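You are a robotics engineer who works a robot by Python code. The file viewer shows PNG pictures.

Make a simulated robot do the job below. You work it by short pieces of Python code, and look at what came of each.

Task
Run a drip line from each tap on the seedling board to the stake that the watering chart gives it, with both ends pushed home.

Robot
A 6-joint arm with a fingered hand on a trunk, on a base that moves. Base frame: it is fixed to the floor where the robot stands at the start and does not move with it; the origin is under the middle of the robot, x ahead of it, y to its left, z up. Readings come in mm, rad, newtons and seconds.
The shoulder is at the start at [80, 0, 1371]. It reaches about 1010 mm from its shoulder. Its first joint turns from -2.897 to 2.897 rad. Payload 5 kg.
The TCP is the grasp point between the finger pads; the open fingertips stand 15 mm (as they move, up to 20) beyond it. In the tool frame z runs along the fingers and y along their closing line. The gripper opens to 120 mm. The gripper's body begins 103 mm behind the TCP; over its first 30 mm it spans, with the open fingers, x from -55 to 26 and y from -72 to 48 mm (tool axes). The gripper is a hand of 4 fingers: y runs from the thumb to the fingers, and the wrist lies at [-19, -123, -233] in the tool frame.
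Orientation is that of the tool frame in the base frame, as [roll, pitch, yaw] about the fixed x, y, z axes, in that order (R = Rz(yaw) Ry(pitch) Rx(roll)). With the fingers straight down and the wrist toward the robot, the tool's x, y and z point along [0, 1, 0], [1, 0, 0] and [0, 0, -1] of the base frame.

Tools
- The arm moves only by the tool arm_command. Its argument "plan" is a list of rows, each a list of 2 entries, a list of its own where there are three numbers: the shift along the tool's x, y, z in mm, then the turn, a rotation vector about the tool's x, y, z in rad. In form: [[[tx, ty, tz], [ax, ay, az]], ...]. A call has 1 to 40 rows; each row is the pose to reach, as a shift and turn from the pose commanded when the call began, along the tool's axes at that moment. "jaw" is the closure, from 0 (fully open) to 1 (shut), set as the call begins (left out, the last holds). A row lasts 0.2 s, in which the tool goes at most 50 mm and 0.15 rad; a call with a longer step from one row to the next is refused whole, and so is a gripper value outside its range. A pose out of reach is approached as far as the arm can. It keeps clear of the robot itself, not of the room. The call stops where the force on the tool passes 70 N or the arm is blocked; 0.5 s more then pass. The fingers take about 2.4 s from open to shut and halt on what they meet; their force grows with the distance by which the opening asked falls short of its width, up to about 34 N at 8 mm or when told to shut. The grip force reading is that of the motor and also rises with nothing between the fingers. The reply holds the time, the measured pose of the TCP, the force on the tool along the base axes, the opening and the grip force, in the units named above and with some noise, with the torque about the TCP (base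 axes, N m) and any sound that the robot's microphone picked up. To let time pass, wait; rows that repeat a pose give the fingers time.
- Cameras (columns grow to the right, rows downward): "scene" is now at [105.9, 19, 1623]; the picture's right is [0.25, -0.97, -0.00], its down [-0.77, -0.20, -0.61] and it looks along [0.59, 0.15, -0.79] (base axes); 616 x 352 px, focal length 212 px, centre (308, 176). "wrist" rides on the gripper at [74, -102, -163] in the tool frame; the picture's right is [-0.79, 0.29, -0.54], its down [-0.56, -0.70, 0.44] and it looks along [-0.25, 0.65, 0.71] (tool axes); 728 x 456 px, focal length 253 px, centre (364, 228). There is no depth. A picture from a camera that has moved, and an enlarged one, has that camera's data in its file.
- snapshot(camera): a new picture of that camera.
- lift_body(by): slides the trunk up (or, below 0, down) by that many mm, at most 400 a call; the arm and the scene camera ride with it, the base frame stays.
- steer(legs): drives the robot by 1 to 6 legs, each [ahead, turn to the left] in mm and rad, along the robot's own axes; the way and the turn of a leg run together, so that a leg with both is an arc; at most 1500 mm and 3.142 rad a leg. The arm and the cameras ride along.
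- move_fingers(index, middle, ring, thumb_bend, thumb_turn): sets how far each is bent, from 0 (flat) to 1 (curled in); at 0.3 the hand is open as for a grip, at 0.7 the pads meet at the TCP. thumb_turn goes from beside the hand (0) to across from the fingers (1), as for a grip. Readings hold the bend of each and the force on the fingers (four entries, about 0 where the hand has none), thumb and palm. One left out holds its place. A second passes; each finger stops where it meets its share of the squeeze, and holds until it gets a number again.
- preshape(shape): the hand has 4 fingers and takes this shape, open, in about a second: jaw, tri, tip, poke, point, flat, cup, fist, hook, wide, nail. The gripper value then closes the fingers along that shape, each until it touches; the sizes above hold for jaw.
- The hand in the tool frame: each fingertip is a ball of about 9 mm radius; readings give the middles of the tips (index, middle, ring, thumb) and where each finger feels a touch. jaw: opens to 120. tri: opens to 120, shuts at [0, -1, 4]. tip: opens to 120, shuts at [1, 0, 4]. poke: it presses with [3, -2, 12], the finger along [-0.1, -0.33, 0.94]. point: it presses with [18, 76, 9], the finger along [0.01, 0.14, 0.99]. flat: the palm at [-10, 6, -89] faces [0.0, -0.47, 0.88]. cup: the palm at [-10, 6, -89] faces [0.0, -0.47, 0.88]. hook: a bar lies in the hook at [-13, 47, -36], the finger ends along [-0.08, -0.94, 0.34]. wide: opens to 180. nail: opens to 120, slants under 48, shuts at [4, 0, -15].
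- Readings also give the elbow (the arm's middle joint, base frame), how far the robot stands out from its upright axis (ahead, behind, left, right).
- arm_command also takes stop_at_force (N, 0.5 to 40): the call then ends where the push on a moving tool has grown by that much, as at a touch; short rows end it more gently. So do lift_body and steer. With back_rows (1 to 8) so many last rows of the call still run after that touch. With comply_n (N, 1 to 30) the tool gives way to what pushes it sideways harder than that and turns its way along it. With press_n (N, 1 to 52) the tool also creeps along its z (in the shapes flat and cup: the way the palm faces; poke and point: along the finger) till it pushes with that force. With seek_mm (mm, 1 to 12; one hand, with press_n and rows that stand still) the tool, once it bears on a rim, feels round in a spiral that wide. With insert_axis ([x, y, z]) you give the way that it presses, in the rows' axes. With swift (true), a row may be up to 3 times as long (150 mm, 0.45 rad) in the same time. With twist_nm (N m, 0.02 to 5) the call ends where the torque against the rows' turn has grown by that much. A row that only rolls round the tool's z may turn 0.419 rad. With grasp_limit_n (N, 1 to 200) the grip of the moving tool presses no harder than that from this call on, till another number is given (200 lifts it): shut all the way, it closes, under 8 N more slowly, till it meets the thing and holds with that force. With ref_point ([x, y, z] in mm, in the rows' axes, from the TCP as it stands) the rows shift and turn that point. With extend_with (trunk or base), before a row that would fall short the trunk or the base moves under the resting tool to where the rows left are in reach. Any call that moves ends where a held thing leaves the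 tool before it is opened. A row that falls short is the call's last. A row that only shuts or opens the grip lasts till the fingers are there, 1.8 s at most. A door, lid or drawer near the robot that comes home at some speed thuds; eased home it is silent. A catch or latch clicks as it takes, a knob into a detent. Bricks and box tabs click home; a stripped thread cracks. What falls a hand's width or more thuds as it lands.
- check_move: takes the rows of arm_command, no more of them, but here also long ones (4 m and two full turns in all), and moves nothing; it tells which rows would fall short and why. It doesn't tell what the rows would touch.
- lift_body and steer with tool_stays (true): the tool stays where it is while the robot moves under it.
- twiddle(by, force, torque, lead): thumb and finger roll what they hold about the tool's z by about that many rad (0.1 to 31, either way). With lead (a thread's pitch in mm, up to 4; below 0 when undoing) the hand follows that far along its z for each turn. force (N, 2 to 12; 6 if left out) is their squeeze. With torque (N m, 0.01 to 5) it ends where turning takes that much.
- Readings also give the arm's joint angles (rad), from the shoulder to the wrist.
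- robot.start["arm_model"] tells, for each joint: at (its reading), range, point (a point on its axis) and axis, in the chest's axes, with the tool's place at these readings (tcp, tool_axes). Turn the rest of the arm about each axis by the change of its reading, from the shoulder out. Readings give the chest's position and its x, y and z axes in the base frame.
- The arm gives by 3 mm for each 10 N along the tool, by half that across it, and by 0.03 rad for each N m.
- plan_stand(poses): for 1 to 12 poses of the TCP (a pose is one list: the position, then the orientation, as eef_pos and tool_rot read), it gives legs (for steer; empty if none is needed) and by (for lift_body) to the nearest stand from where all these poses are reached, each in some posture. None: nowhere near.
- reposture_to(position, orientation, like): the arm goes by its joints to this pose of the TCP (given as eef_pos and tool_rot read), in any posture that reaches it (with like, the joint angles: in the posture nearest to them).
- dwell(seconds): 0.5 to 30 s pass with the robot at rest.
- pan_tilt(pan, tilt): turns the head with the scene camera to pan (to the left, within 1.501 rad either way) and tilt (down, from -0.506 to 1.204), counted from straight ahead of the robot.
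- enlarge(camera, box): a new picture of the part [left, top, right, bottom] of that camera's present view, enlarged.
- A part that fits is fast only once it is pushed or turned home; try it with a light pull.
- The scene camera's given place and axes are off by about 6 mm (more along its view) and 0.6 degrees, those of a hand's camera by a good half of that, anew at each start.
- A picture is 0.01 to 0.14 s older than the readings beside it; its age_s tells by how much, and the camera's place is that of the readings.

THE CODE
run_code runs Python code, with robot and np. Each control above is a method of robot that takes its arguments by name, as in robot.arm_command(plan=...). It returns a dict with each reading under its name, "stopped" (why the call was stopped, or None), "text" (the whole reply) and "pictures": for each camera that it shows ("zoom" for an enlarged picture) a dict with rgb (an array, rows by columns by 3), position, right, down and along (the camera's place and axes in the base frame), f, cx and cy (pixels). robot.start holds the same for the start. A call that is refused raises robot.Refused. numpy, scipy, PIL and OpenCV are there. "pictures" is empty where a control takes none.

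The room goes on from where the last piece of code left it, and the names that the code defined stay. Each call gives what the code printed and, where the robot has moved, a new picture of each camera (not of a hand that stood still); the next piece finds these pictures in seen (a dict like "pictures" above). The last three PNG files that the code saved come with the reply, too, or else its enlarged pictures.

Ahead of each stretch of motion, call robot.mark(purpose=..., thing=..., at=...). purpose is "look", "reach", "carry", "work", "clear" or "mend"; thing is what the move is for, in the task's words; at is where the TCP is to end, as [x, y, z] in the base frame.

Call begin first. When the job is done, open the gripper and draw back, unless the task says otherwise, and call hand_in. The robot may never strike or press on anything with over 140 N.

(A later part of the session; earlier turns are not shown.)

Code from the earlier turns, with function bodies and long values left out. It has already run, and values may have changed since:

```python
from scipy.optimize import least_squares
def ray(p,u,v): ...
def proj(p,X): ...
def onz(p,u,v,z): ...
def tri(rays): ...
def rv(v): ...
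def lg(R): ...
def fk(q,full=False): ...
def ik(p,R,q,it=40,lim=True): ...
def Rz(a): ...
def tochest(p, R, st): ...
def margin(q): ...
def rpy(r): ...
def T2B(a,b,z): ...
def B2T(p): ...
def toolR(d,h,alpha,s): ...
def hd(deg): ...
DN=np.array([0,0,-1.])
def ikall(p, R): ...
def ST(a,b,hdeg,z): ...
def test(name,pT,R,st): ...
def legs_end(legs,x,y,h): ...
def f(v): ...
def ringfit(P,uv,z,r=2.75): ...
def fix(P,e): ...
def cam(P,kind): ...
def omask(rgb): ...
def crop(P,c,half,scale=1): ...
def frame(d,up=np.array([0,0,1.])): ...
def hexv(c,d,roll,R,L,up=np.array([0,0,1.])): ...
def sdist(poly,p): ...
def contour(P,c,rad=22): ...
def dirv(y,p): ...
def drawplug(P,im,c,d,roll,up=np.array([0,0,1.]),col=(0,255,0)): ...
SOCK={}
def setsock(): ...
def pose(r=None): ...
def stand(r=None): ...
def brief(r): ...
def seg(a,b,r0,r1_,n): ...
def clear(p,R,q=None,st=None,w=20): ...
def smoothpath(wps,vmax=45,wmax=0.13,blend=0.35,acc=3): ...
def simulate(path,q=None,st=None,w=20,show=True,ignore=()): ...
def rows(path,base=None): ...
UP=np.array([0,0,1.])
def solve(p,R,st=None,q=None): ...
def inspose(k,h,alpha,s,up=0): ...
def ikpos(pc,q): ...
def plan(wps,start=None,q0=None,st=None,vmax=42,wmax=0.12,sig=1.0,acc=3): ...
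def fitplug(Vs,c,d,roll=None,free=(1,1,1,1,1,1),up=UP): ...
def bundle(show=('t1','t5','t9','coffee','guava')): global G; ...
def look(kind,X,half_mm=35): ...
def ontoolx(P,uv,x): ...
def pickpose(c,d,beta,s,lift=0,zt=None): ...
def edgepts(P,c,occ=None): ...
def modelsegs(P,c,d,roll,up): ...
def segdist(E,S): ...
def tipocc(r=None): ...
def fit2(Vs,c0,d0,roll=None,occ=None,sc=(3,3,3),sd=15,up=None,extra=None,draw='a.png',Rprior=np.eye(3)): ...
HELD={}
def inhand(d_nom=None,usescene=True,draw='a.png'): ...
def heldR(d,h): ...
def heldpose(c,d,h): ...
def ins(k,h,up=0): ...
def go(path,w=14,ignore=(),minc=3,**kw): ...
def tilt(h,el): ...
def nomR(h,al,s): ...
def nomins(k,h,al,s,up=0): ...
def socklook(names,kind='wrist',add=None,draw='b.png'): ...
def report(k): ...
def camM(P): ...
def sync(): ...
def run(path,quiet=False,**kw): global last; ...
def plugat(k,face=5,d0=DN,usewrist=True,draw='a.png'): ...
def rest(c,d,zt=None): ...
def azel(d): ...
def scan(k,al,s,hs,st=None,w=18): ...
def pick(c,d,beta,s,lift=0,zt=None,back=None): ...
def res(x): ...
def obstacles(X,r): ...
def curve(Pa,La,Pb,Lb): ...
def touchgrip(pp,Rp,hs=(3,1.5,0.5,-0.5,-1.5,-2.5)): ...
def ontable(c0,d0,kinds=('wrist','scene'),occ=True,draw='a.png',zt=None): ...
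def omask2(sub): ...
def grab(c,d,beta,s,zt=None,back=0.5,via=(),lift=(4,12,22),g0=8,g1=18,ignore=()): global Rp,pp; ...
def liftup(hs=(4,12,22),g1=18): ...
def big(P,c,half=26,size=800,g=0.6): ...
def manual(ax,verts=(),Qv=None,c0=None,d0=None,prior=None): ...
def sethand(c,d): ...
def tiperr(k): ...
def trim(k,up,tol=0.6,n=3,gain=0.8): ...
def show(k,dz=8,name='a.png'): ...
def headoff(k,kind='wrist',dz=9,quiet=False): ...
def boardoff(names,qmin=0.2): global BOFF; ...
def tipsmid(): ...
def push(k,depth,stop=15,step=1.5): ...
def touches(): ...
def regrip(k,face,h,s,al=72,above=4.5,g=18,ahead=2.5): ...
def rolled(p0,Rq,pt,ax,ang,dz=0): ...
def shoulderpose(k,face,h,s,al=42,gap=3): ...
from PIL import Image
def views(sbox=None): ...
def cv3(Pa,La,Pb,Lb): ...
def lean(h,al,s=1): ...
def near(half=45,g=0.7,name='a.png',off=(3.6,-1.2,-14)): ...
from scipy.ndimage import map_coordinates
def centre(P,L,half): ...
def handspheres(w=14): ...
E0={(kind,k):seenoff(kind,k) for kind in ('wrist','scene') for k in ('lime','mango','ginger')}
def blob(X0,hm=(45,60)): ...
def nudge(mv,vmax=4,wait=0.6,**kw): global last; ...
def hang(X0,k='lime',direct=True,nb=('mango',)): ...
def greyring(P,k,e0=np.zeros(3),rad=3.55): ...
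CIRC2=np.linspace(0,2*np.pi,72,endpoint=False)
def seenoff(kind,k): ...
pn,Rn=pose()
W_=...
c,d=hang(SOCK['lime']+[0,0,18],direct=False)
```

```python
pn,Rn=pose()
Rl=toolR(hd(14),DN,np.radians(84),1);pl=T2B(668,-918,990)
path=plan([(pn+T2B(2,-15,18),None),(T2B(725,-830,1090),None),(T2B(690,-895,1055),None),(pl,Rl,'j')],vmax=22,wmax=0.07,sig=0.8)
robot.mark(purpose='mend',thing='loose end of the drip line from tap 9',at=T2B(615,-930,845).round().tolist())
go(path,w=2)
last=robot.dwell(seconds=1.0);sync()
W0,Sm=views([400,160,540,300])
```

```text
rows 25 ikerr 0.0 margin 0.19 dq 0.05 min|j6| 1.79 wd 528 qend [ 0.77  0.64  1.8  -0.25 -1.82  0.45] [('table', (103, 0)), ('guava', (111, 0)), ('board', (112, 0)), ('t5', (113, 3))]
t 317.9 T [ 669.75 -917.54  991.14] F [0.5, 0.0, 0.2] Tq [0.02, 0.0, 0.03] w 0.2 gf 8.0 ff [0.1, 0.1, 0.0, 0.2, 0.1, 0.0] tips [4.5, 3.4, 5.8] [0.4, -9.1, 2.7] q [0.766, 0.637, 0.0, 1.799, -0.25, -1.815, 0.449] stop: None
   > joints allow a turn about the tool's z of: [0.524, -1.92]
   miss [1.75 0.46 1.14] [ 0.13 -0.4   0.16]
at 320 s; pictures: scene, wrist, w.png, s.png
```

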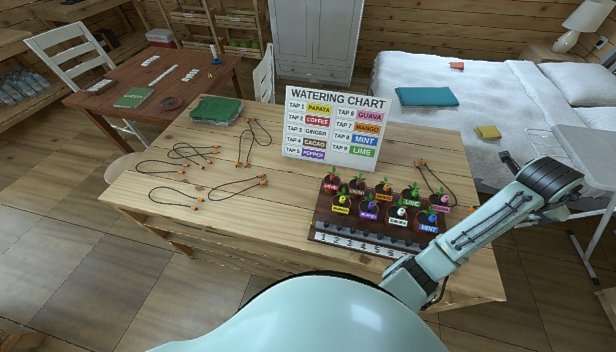

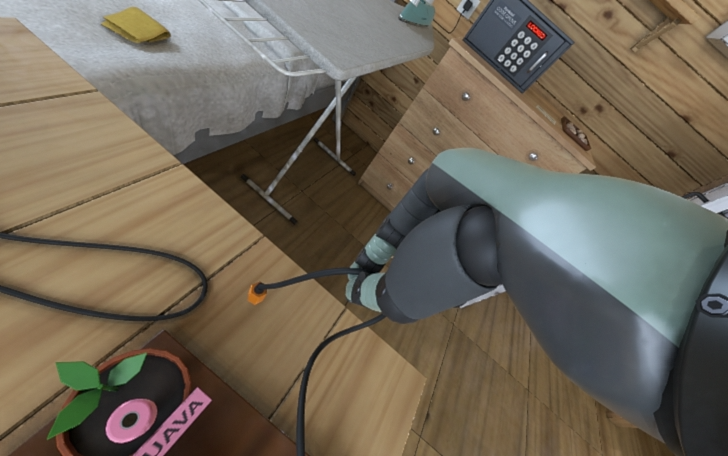

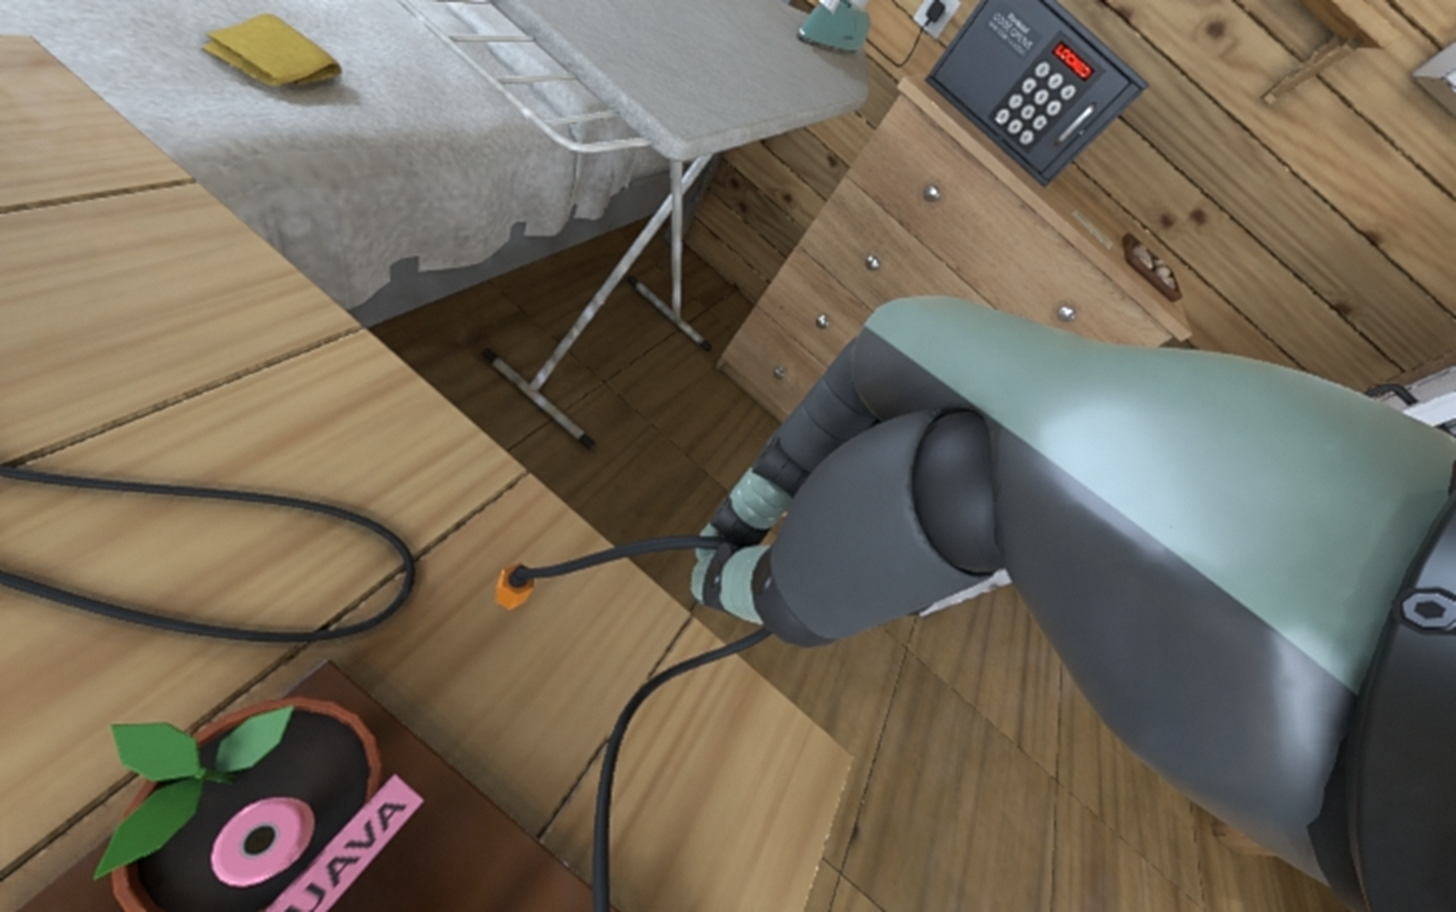

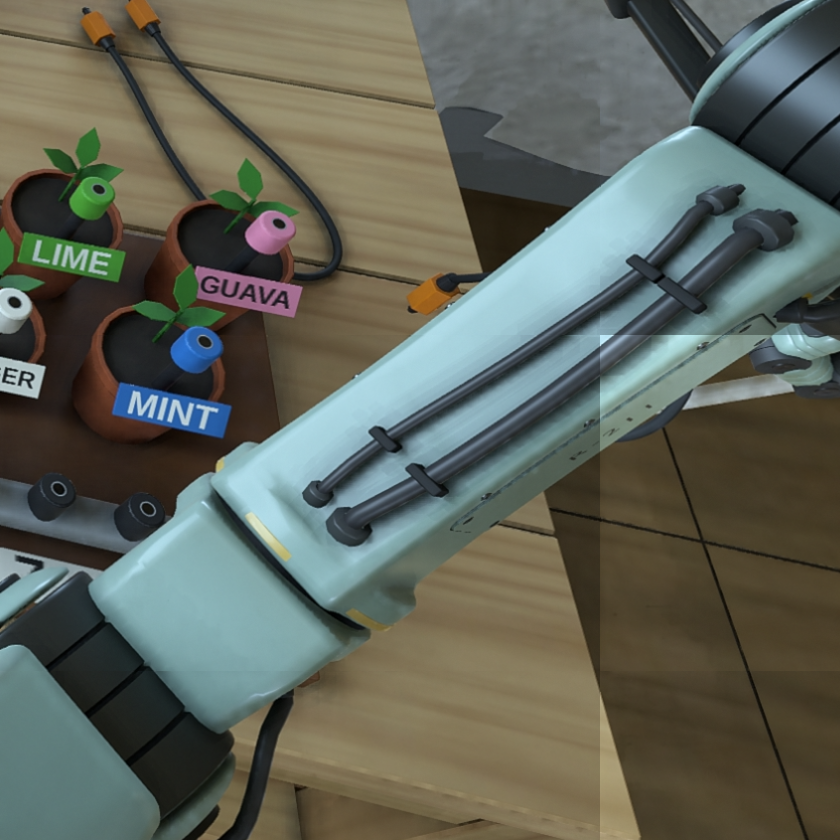

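```python
X,e=tri([ray(W0,257,293),ray(Sm,432,293)]);print(B2T(X),e)
pn,Rn=pose();offb=X-[0,0,20]-pn;print(B2T(offb))
pA=T2B(738,-900,820)-offb;pB=T2B(622,-922,848);print(B2T(pA))
path=plan([(pA+[0,0,12],Rn),(pA+T2B(-8,-2,-3),Rn),(pA+T2B(-38,-7,-35),Rn),(pB,Rn)],vmax=14,sig=0.5)
go(path,w=2)
W0,Sm=views([400,180,540,320])
```

```text
[ 731.   -887.7   897.96] [0.23476280016948045, 0.23476280016921364]
[  61.25   29.83 -113.06]
[ 676.75 -929.83  933.06]
rows 14 ikerr 0.0 margin 0.21 dq 0.04 min|j6| 1.51 wd 548 qend [ 0.84  0.38  1.76 -0.2  -1.51  0.46] [('table', (15, 13)), ('board', (57, 13)), ('pipe', (64, 13)), ('mint', (77, 13))]
t 323.3 T [ 621.28 -922.21  848.5 ] F [0.3, -0.6, 0.2] Tq [-0.01, 0.02, 0.01] w 0.2 gf 8.0 ff [0.0, 0.0, 0.0, 0.0, 0.1, 0.1] tips [4.5, 3.4, 5.8] [0.4, -9.1, 2.7] q [0.841, 0.38, 0.0, 1.761, -0.199, -1.515, 0.457] stop: None
   > joints allow a turn about the tool's z of: [1.222, -2.793]
   miss [-0.72 -0.21  0.5 ] [ 0.05  0.07 -0.02]
at 324 s; pictures: scene, wrist, w.png, s.png
```

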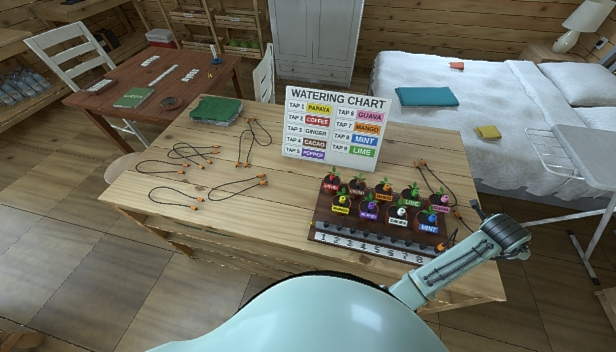

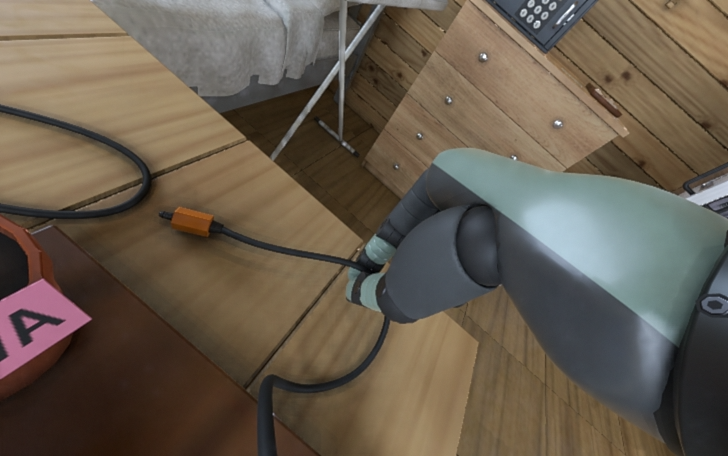

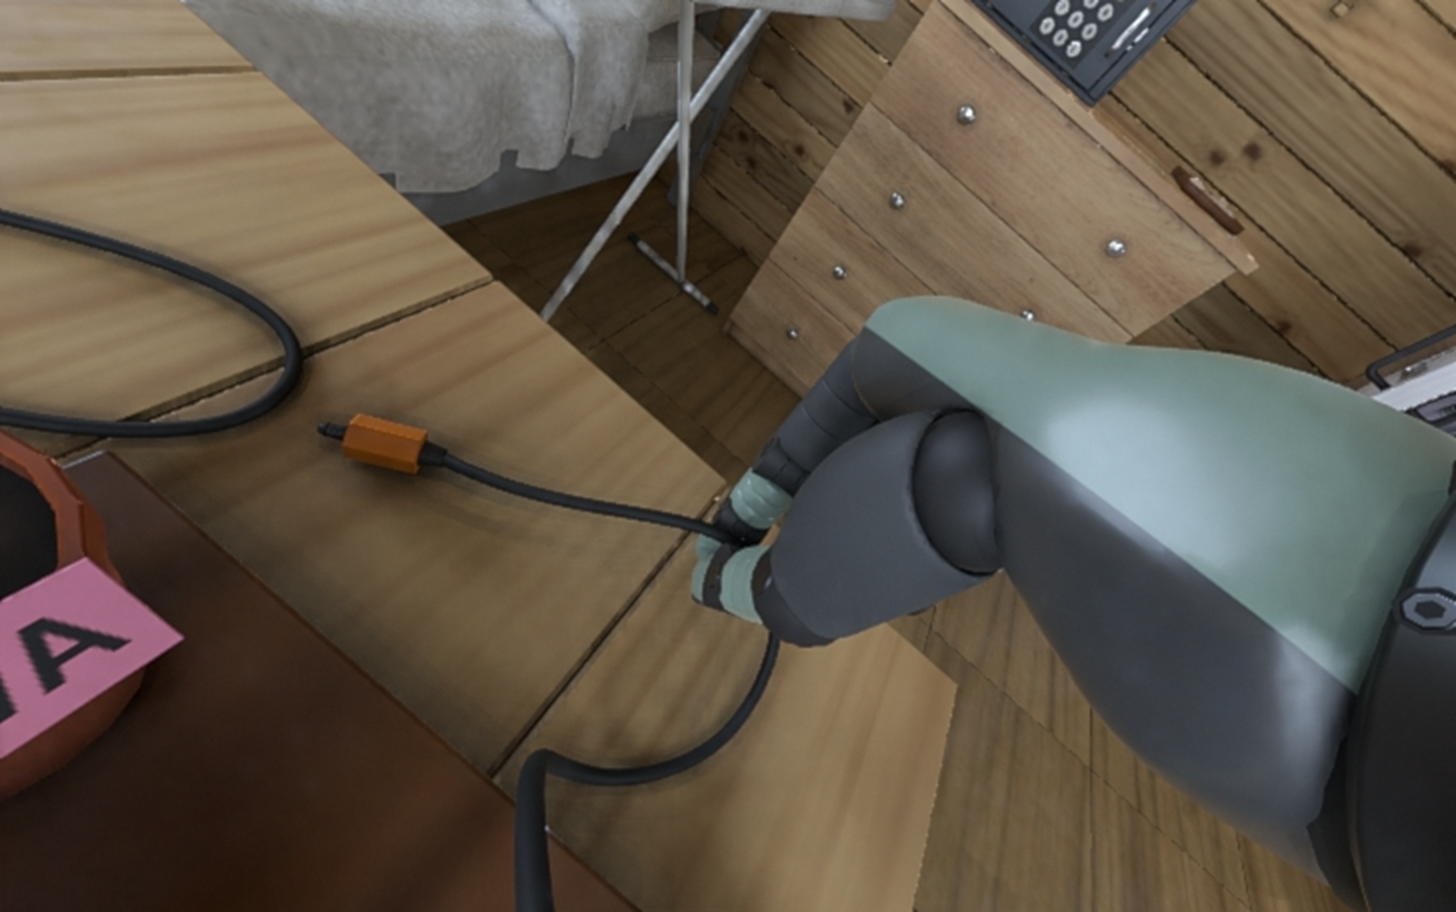

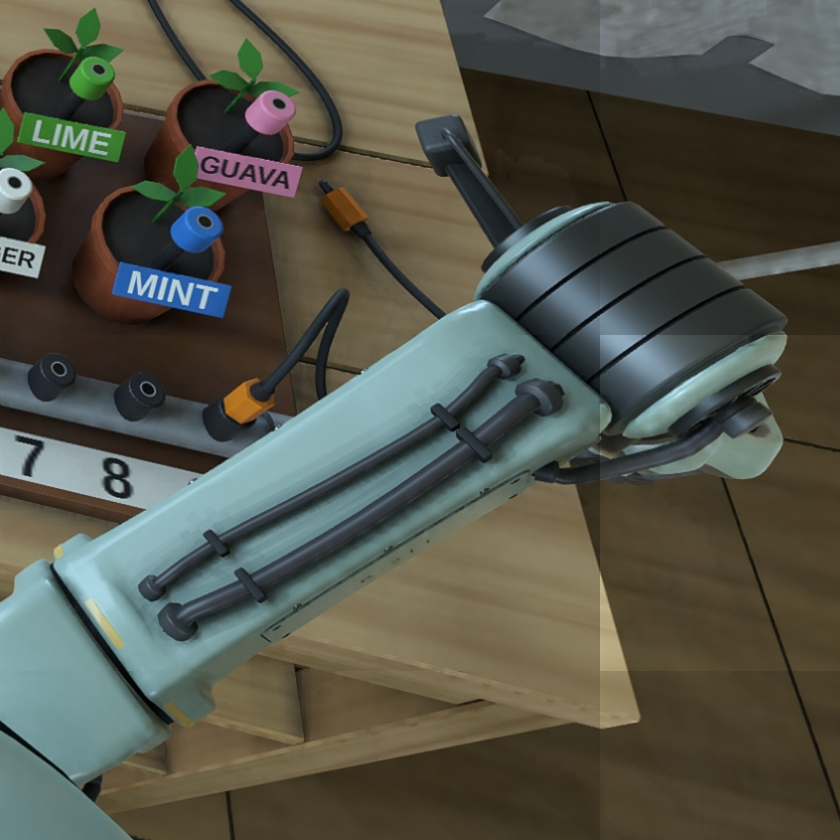

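```python
pn,Rn=pose()
pB=T2B(596,-958,840);Rb=rv(UP*np.radians(-12))@Rn
path=plan([(pB,Rb)],vmax=10,sig=0.5)
go(path,w=2)
pn,Rn=pose()
run([(pn,Rn)]*2,jaw=0.55,grasp_limit_n=200,quiet=True)
last=robot.dwell(seconds=1.0);sync();print(last['fingertips'])
W0,Sm=views([400,180,540,320])
```

```text
rows 7 ikerr 0.0 margin 0.49 dq 0.03 min|j6| 1.51 wd 556 qend [ 0.87  0.41  1.69 -0.3  -1.51  0.62] [('table', (7, 6)), ('board', (59, 0)), ('pipe', (66, 0)), ('t9', (79, 0))]
t 325.3 T [ 597.21 -958.35  839.44] F [-0.6, 0.9, -0.4] Tq [-0.01, 0.01, 0.03] w 0.2 gf 7.8 ff [0.0, 0.0, 0.0, 0.1, 0.1, 0.0] tips [4.5, 3.4, 5.8] [0.4, -9.1, 2.7] q [0.873, 0.405, 0.0, 1.688, -0.302, -1.504, 0.614] stop: None
   > joints allow a turn about the tool's z of: [1.222, -2.793]
   miss [ 1.21 -0.35 -0.56] [-0.22  0.01 -0.  ]
[[-0.1, 36.2, 5.2], [-11.3, -3.4, -56.7], [-33.0, -8.3, -64.8], [-0.2, -38.0, 3.5]]
at 328 s; pictures: scene, wrist, w.png, s.png
```

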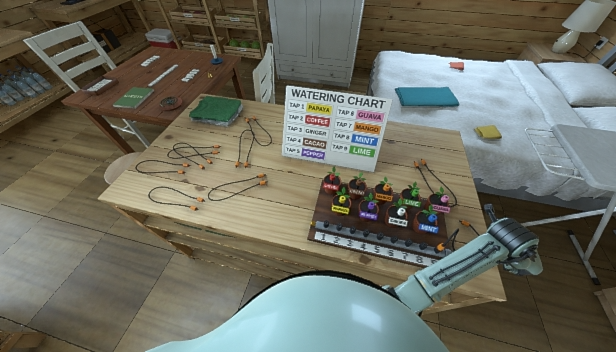

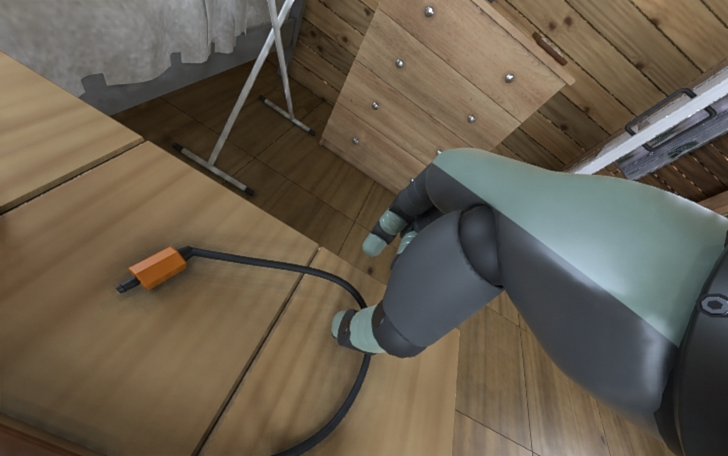

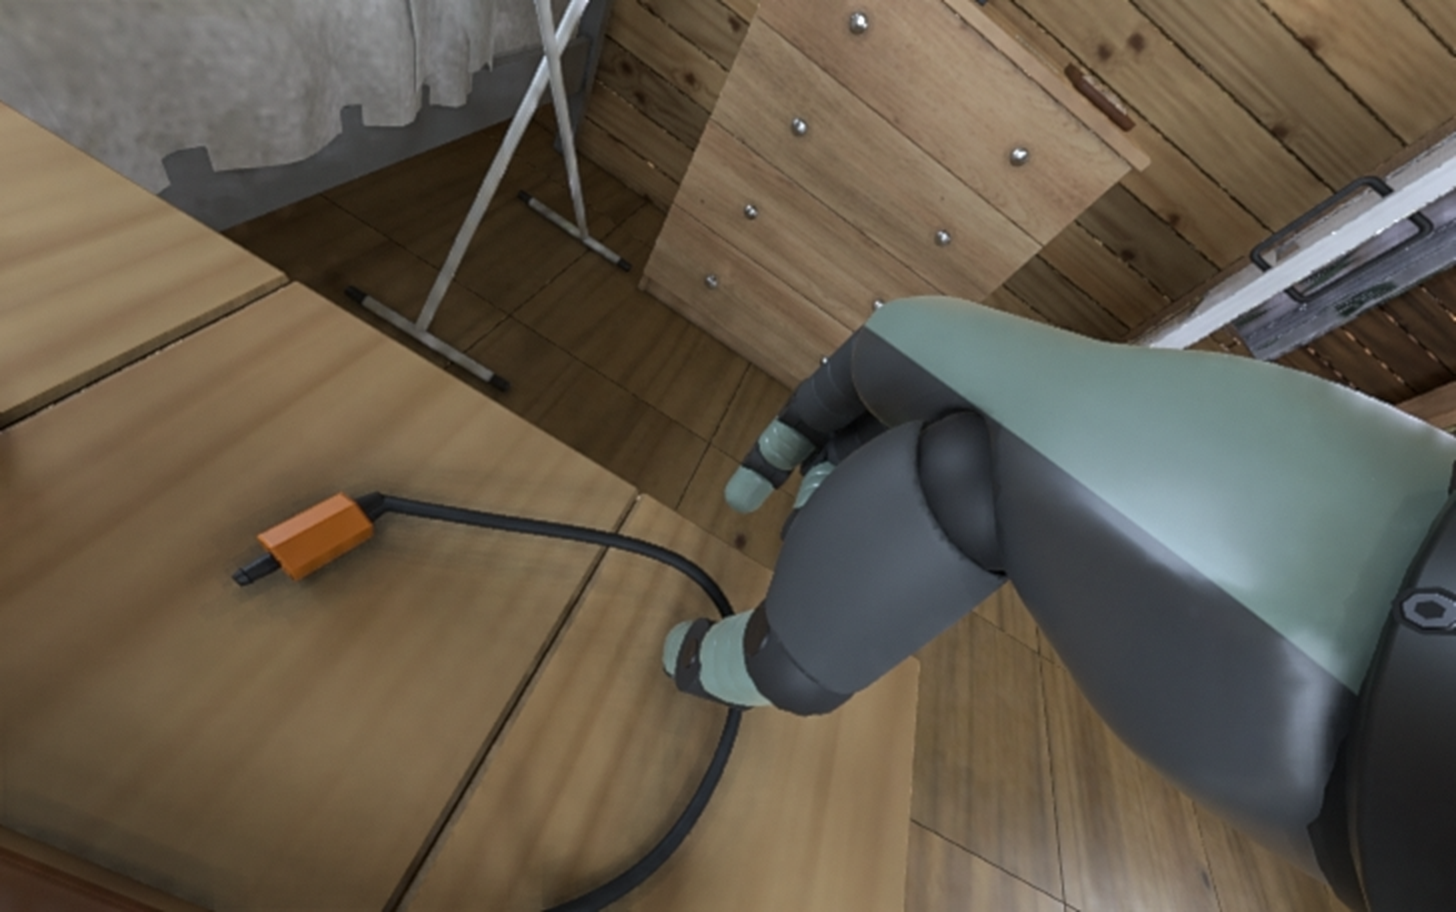

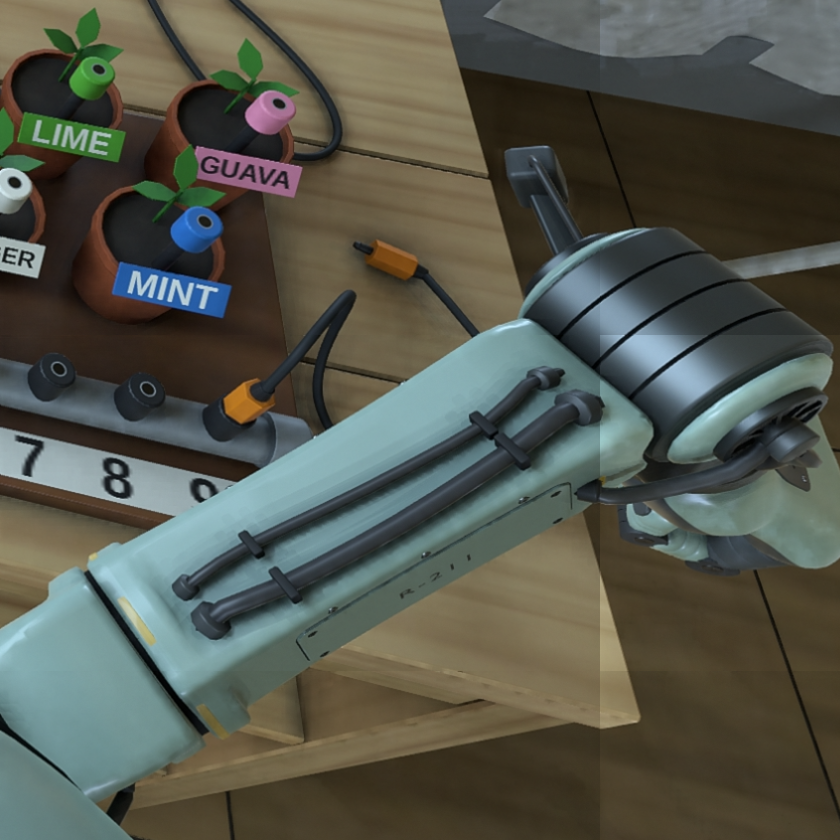

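```python
a_=onz(W0,235/2,578/2,827.5);b_=onz(W0,382/2,503/2,827.5);print(B2T(a_),B2T(b_))
c,d=ontable((a_+b_)/2,(a_-b_)/np.linalg.norm(a_-b_))
SHAPE='nail'
pp,Rp=pick(c,d,13,1,back=1.5);q=solve(pp,Rp);print(q,margin(q),[(k,round(v)) for k,v in sorted(clear(pp,Rp,q,stand(),27).items(),key=lambda t:t[1])[:6]])
for u in ((600,535),(700,580),(735,730),(680,830),(590,900)): print(B2T(onz(W0,u[0]/2,u[1]/2,824)))
pn,Rn=pose();print('thumb',B2T(pn+Rn@np.array(last['fingertips'][3])))
```

```text
[ 719.42 -881.27  827.5 ] [ 706.86 -917.27  827.5 ]
plug [ 712.03 -899.91  828.81] (np.float64(73.0), np.float64(-0.2)) cost 0.066 [ 0.09 -0.73]
[ 0.94  0.59  0.    1.27  0.54 -1.41 -0.51] 0.6017489558838767 [('table', 1), ('board', 50), ('t9', 75), ('pot guava', 76), ('mint', 78), ('leaf mint', 82)]
[ 642.75 -947.79  824.  ]
[ 599.28 -952.95  824.  ]
[ 566.15 -909.12  824.  ]
[ 574.37 -875.74  824.  ]
[ 593.11 -852.61  824.  ]
thumb [ 596.01 -920.16  835.57]
at 328 s; pictures: a.png
```

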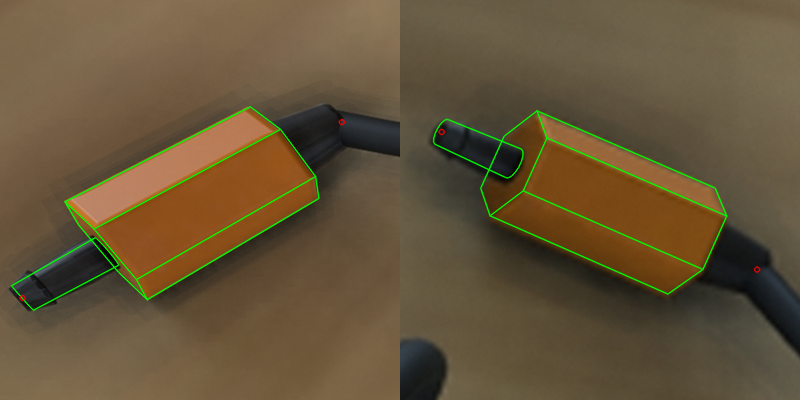

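```python
last=robot.preshape(shape='nail');sync()
pn,Rn=pose()
path=plan([(pn+T2B(15,0,30),None),(T2B(675,-925,872),None),(pp+[0,0,22],Rp,'j')],vmax=14,wmax=0.085,sig=0.7)
robot.mark(purpose='mend',thing='loose end of the drip line from tap 9',at=pp.round().tolist())
go(path,w=40,jaw=0.78)
c,d=ontable(c,d)
```

```text
rows 17 ikerr 0.0 margin 0.51 dq 0.08 min|j6| 1.45 wd 639 qend [ 0.94  0.6   1.32  0.53 -1.45 -0.48] [('table', (22, 16)), ('board', (52, 16)), ('pot guava', (75, 16)), ('t9', (85, 16))]
t 333.6 T [ 710.28 -900.55  838.91] F [0.2, -0.4, 0.5] Tq [-0.01, -0.02, 0.0] w 26.1 gf 0.1 ff [0.1, 0.0, 0.0, 0.0, 0.0, 0.0] tips [4.6, 22.3, -15.1] [3.3, -23.0, -16.1] q [0.942, 0.6, 0.0, 1.325, 0.532, -1.459, -0.476] stop: None
   > joints allow a turn about the tool's z of: [2.269, -0.873]
   miss [-2.83  1.29  0.79] [ 0.05 -0.05  0.02]
plug [ 718.46 -903.12  828.11] (np.float64(103.8), np.float64(1.0)) cost 0.111 [-0.93  0.18]
at 334 s; pictures: scene, wrist, a.png
```

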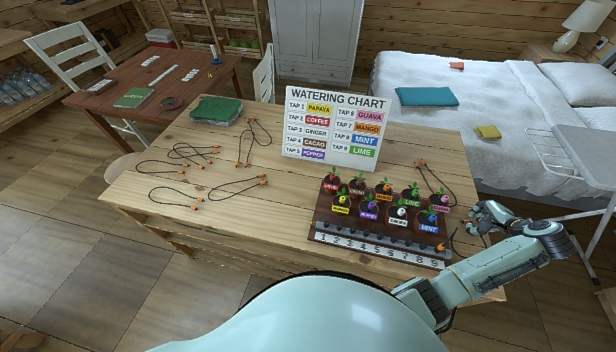

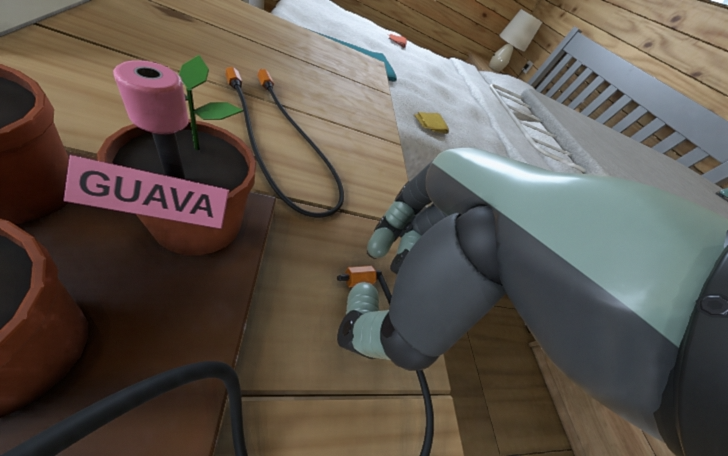

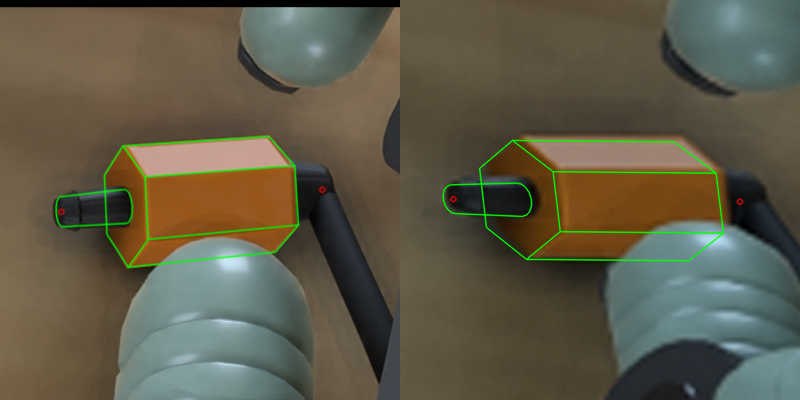

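```python
last=robot.dwell(seconds=1.0);sync()
c,d=ontable(c,d)
pp,Rp=pick(c,d,13,1,back=1.5);q=solve(pp,Rp);print(q,margin(q),[(k,round(v)) for k,v in sorted(clear(pp,Rp,q,stand(),27).items(),key=lambda t:t[1])[:6]])
W0=cam(robot.snapshot(camera='wrist')['pictures']['wrist'],'wrist')
for u in ((385,285),(421,375),(430,420),(427,455)): X=onz(W0,*u,824);print(B2T(X),(X-pp)@Rp)
```

```text
plug [ 718.37 -902.96  828.  ] (np.float64(103.7), np.float64(0.5)) cost 0.117 [-1.14  0.21]
[ 0.95  0.87  0.    0.74  0.7  -1.53 -1.09] 0.4806422510766115 [('table', 1), ('board', 60), ('pot guava', 70), ('leaf guava', 80), ('guava', 98), ('t9', 109)]
[ 715.99 -927.35  824.  ] [-19.57  -8.67 -12.83]
[ 648.38 -950.24  824.  ] [-27.83 -79.48 -16.55]
[ 622.1 -952.1  824. ] [ -24.32 -105.59  -16.41]
[ 604.92 -946.09  824.  ] [ -15.15 -121.21  -14.69]
at 335 s; pictures: scene, wrist, a.png
```

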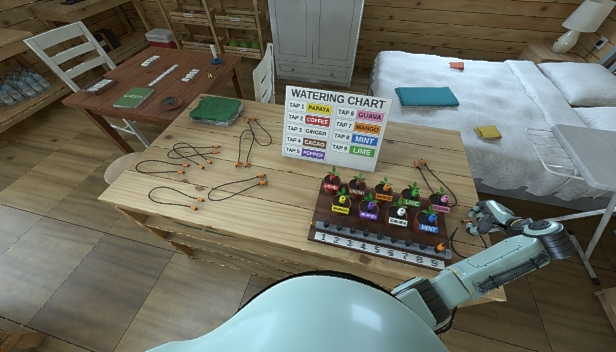

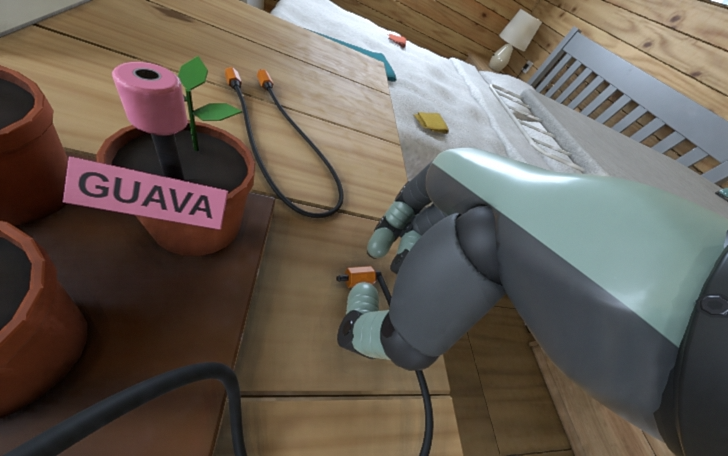

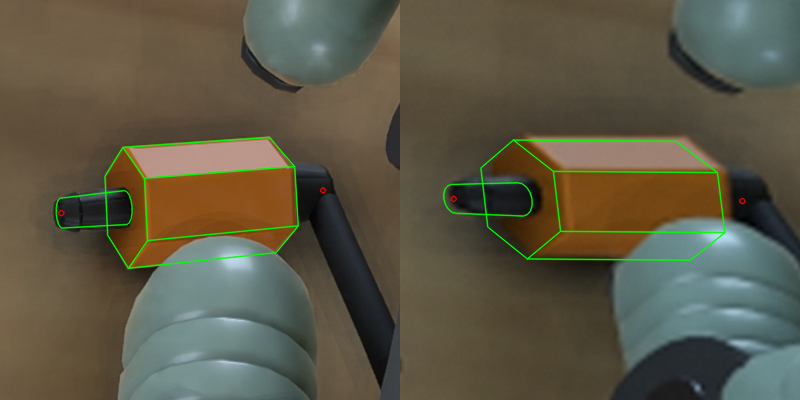

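```python
ok=grab(c,d,13,1,back=1.5,via=[(pp+[0,0,16],Rp)],g0=8)
print(ok)
if ok:
    liftup(g1=16);inhand(Rp.T@d)
else: near()
```

```text
rows 9 ikerr 0.0 margin 0.45 dq 0.10 min|j6| 1.47 wd 724 qend [ 0.95  0.87  0.75  0.7  -1.53 -1.09] [('board', (54, 0)), ('pot guava', (70, 8)), ('leaf guava', (80, 8)), ('t9', (87, 0))]
down: pinch [ 719.17 -904.2   829.99] off [ 0.41  0.24 -2.22] F [-1.5, -0.4, 5.0] Tq [-0.03, 0.09, -0.02] [0.0, 0.0, 0.1, 0.0, 3.9, 0.0] ['mean force: [-0.48, -0.05, 1.83]', 'touch: [-, -, -, [-2.3, -25.1, -7.3]]']
gap 29.9 [4.1, 0.0, 0.0, 0.0, 6.0, 0.0] ['touch: [[2.5, 6.3, -13.1], -, -, [3.6, -11.1, -12.1]]']
True
t 341.1 T [ 721.34 -903.4   833.56] F [-0.1, 0.7, -0.7] Tq [0.0, 0.03, 0.01] w 6.0 gf 6.9 ff [5.4, 0.1, 0.0, 0.0, 5.4, 0.0] tips [4.7, 9.9, -15.1] [2.6, -15.8, -17.7] q [0.949, 0.869, 0.0, 0.803, 0.695, -1.567, -1.054] stop: None
   > touch: [[1.9, 4.0, -9.7], -, -, [3.3, -9.1, -10.6]]
   > joints allow a turn about the tool's z of: [2.618, -0.175]
   miss [ 0.2   0.99 -2.19] [-0.02 -0.01 -0.02]
held c [  0.33  -2.89 -10.13] rel. tips [-3.32  0.06  6.27] alpha 86.0 yaw 1.6 roll 10 cost 0.206 off [-0.3   0.43] tip [20.27 -2.33 -8.74]
at 341 s; pictures: scene, wrist, a.png
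```

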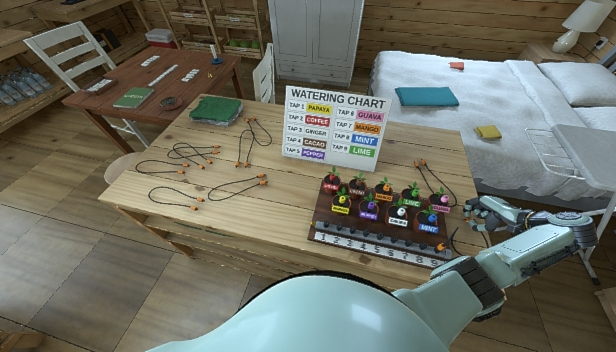

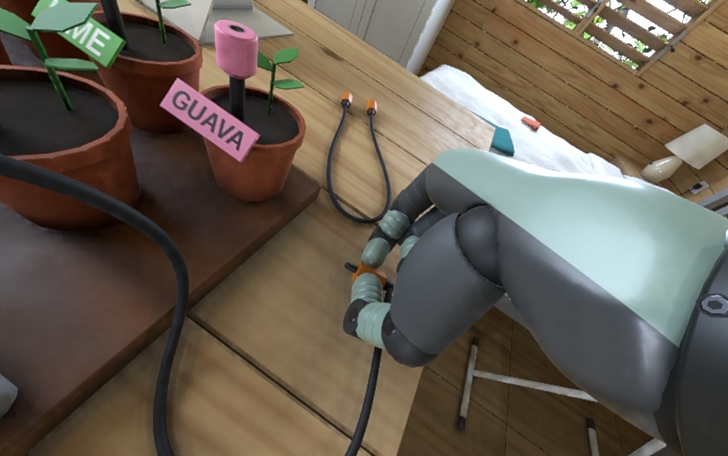

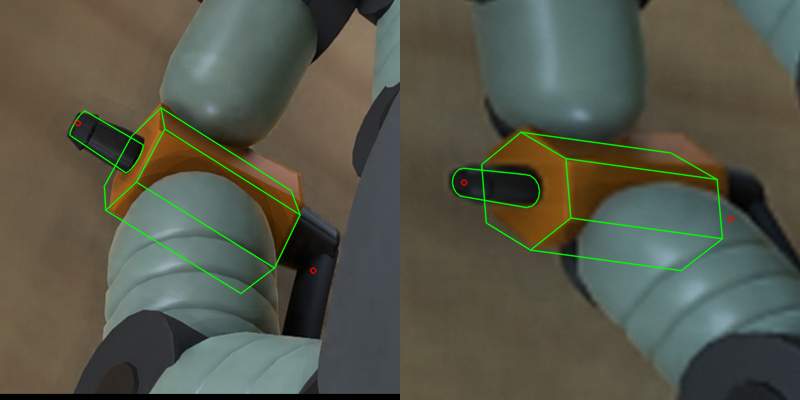

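```python
pn,Rn=pose();cc=pn+Rn@HELD['c']
Qs=[big(P,cc,26,800,0.55) for P in HELD['Vs']];Image.fromarray(np.hstack([Q['show'] for Q in Qs])).save('a.png')
```

```text
at 341 s; pictures: a.png
```

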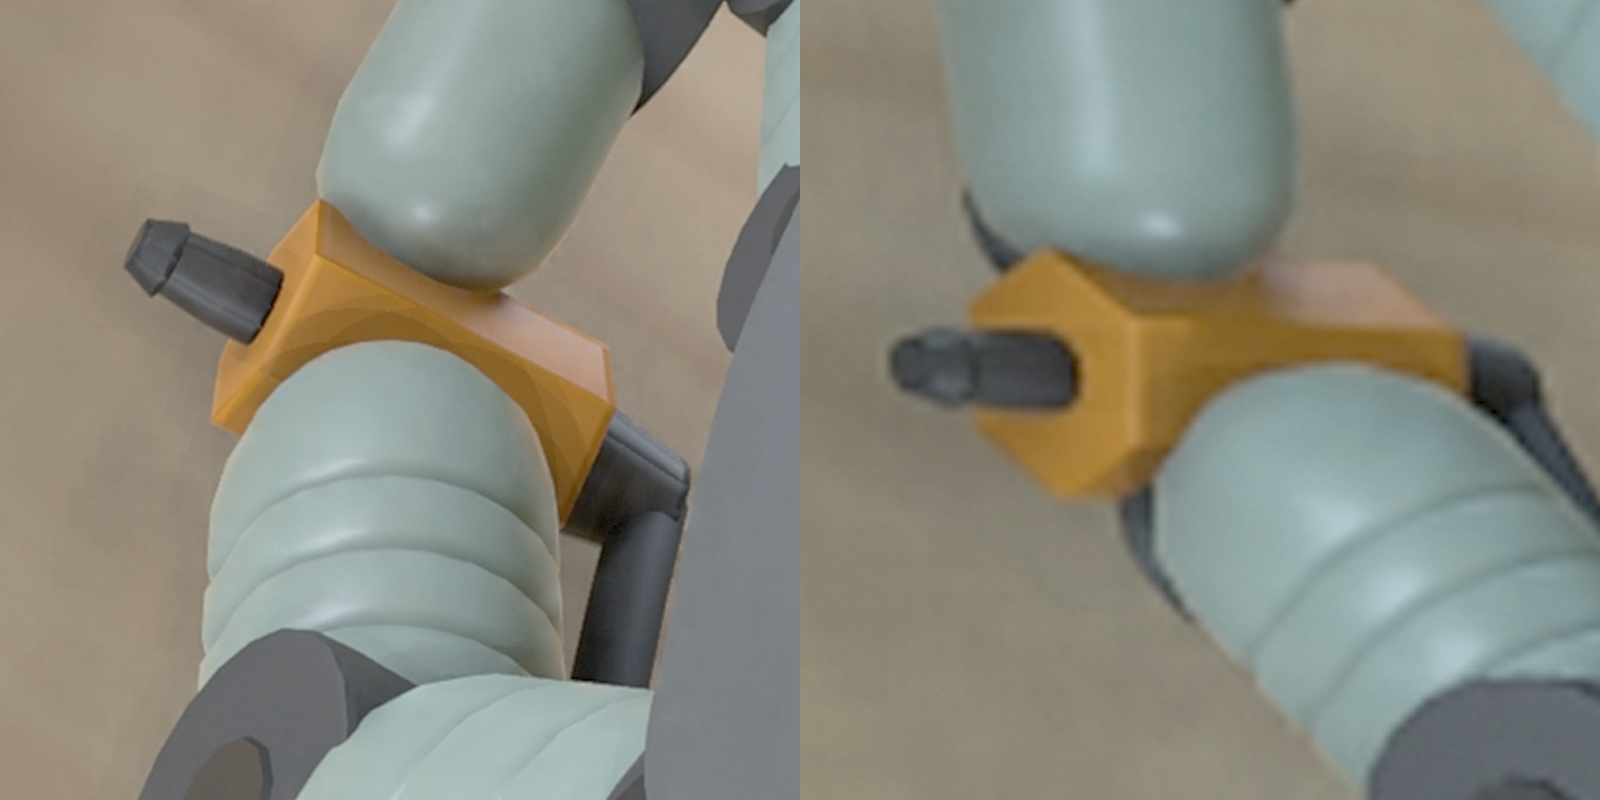

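```python
c1,d1,ro=manual([(Qs[0],20,(139,243),4),(Qs[0],11,(262,303),6),(Qs[0],-19,(676,495),8),(Qs[1],20,(108,365),10),(Qs[1],11,(258,372),10),(Qs[1],-19,(722,385),14)],[(322,200),(318,258),(608,347),(613,408),(213,422),(222,350)],Qs[0],cc,Rn@HELD['d'])
sethand(c1,d1);print(HELD['c']-(np.array(last['fingertips'][0])+last['fingertips'][3])/2,np.degrees(ro))
last=robot.dwell(seconds=1.0);sync();print(last['fingertips'],last['finger forces'],last['gripper_force']);touches()
```

```text
resid [ 0.7  0.5  0.6  0.6 -1.1  1.3  0.7  0.5 -0.8  0.4 -1.6  0.6 -0.6 -1.1 -1.2 -0.2  1.2 -0.8  1.4  0.5 -0.4 -0.8 -0.2  0.6  0.1  0.   0.2]
held [  0.62  -2.08 -11.72] alpha 80.3 yaw -1.3
[-3.03  0.87  4.68] 57.626788437372795
[[4.6, 9.9, -14.0], [-10.9, -2.9, -68.5], [-33.8, -4.8, -76.9], [2.6, -15.8, -17.7]] [5.6, 0.1, 0.0, 0.0, 5.9, 0.0] 7.6
   touch offsets [-2.2 -5.7  3.6] [1.1 7.1 8.1]
at 342 s; pictures: scene, wrist
```

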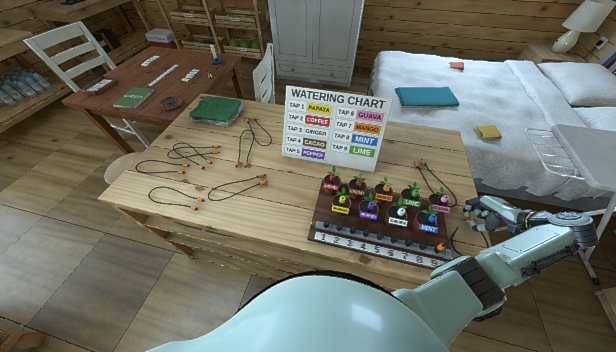

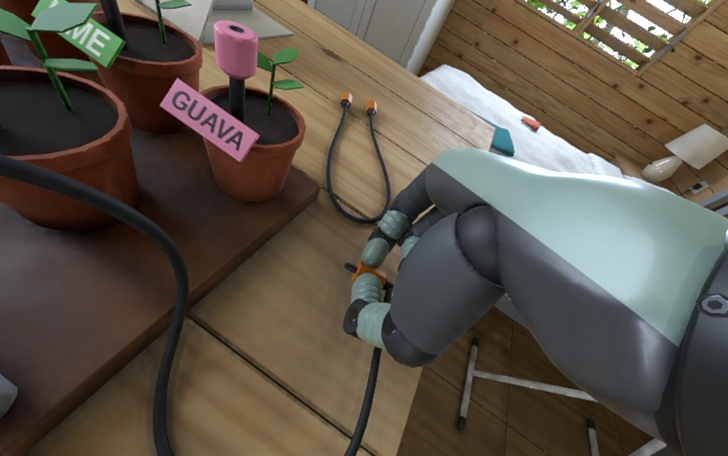

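```python
BOFF=T2B(-1.3,1.4,0)
pn,Rn=pose()
ph,Rh=ins('lime',-38,14)
pm=T2B(738,-735,1030);Rm=lean(-48,48)
path=plan([(pn+T2B(5,0,70),None),(T2B(735,-850,1010),None),(pm,Rm,'j')],vmax=26,wmax=0.09,sig=0.8)
robot.mark(purpose='mend',thing='loose end of the drip line from tap 9, to the lime stake',at=ins('lime',-38,3)[0].round().tolist())
simulate(path+plan([(ph,Rh)],start=path[-1]))
go(path)
W0,Sm=views([350,130,520,290])
```

```text
rows 24 ikerr 0.0 margin 0.33 dq 0.18 min|j6| 0.92 wd 712 qend [ 0.67 -0.05  2.16  0.88 -0.92 -2.18] [('lime', (14, 23)), ('ginger', (15, 23)), ('mango', (16, 23)), ('table', (20, 0))]
rows 17 ikerr 0.0 margin 0.37 dq 0.13 min|j6| 1.57 wd 712 qend [ 0.69  0.39  2.18  0.57 -1.64 -1.38] [('table', (21, 0)), ('leaf guava', (52, 7)), ('pot guava', (60, 3)), ('guava', (63, 8))]
t 346.0 T [ 737.98 -735.05 1029.22] F [0.3, 0.1, -0.6] Tq [-0.03, 0.03, -0.02] w 4.9 gf 7.3 ff [6.7, 0.0, 0.1, 0.0, 6.9, 0.0] tips [4.6, 9.9, -14.0] [3.0, -16.3, -16.2] q [0.686, 0.389, 0.0, 2.182, 0.571, -1.635, -1.382] stop: None
   > touch: [[1.8, 4.7, -9.1], -, -, [2.0, -8.9, -9.1]]
   > joints allow a turn about the tool's z of: [3.142, -0.524]
   miss [-0.02 -0.05 -0.78] [0.12 0.12 0.4 ]
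at 346 s; pictures: scene, wrist, w.png, s.png
```

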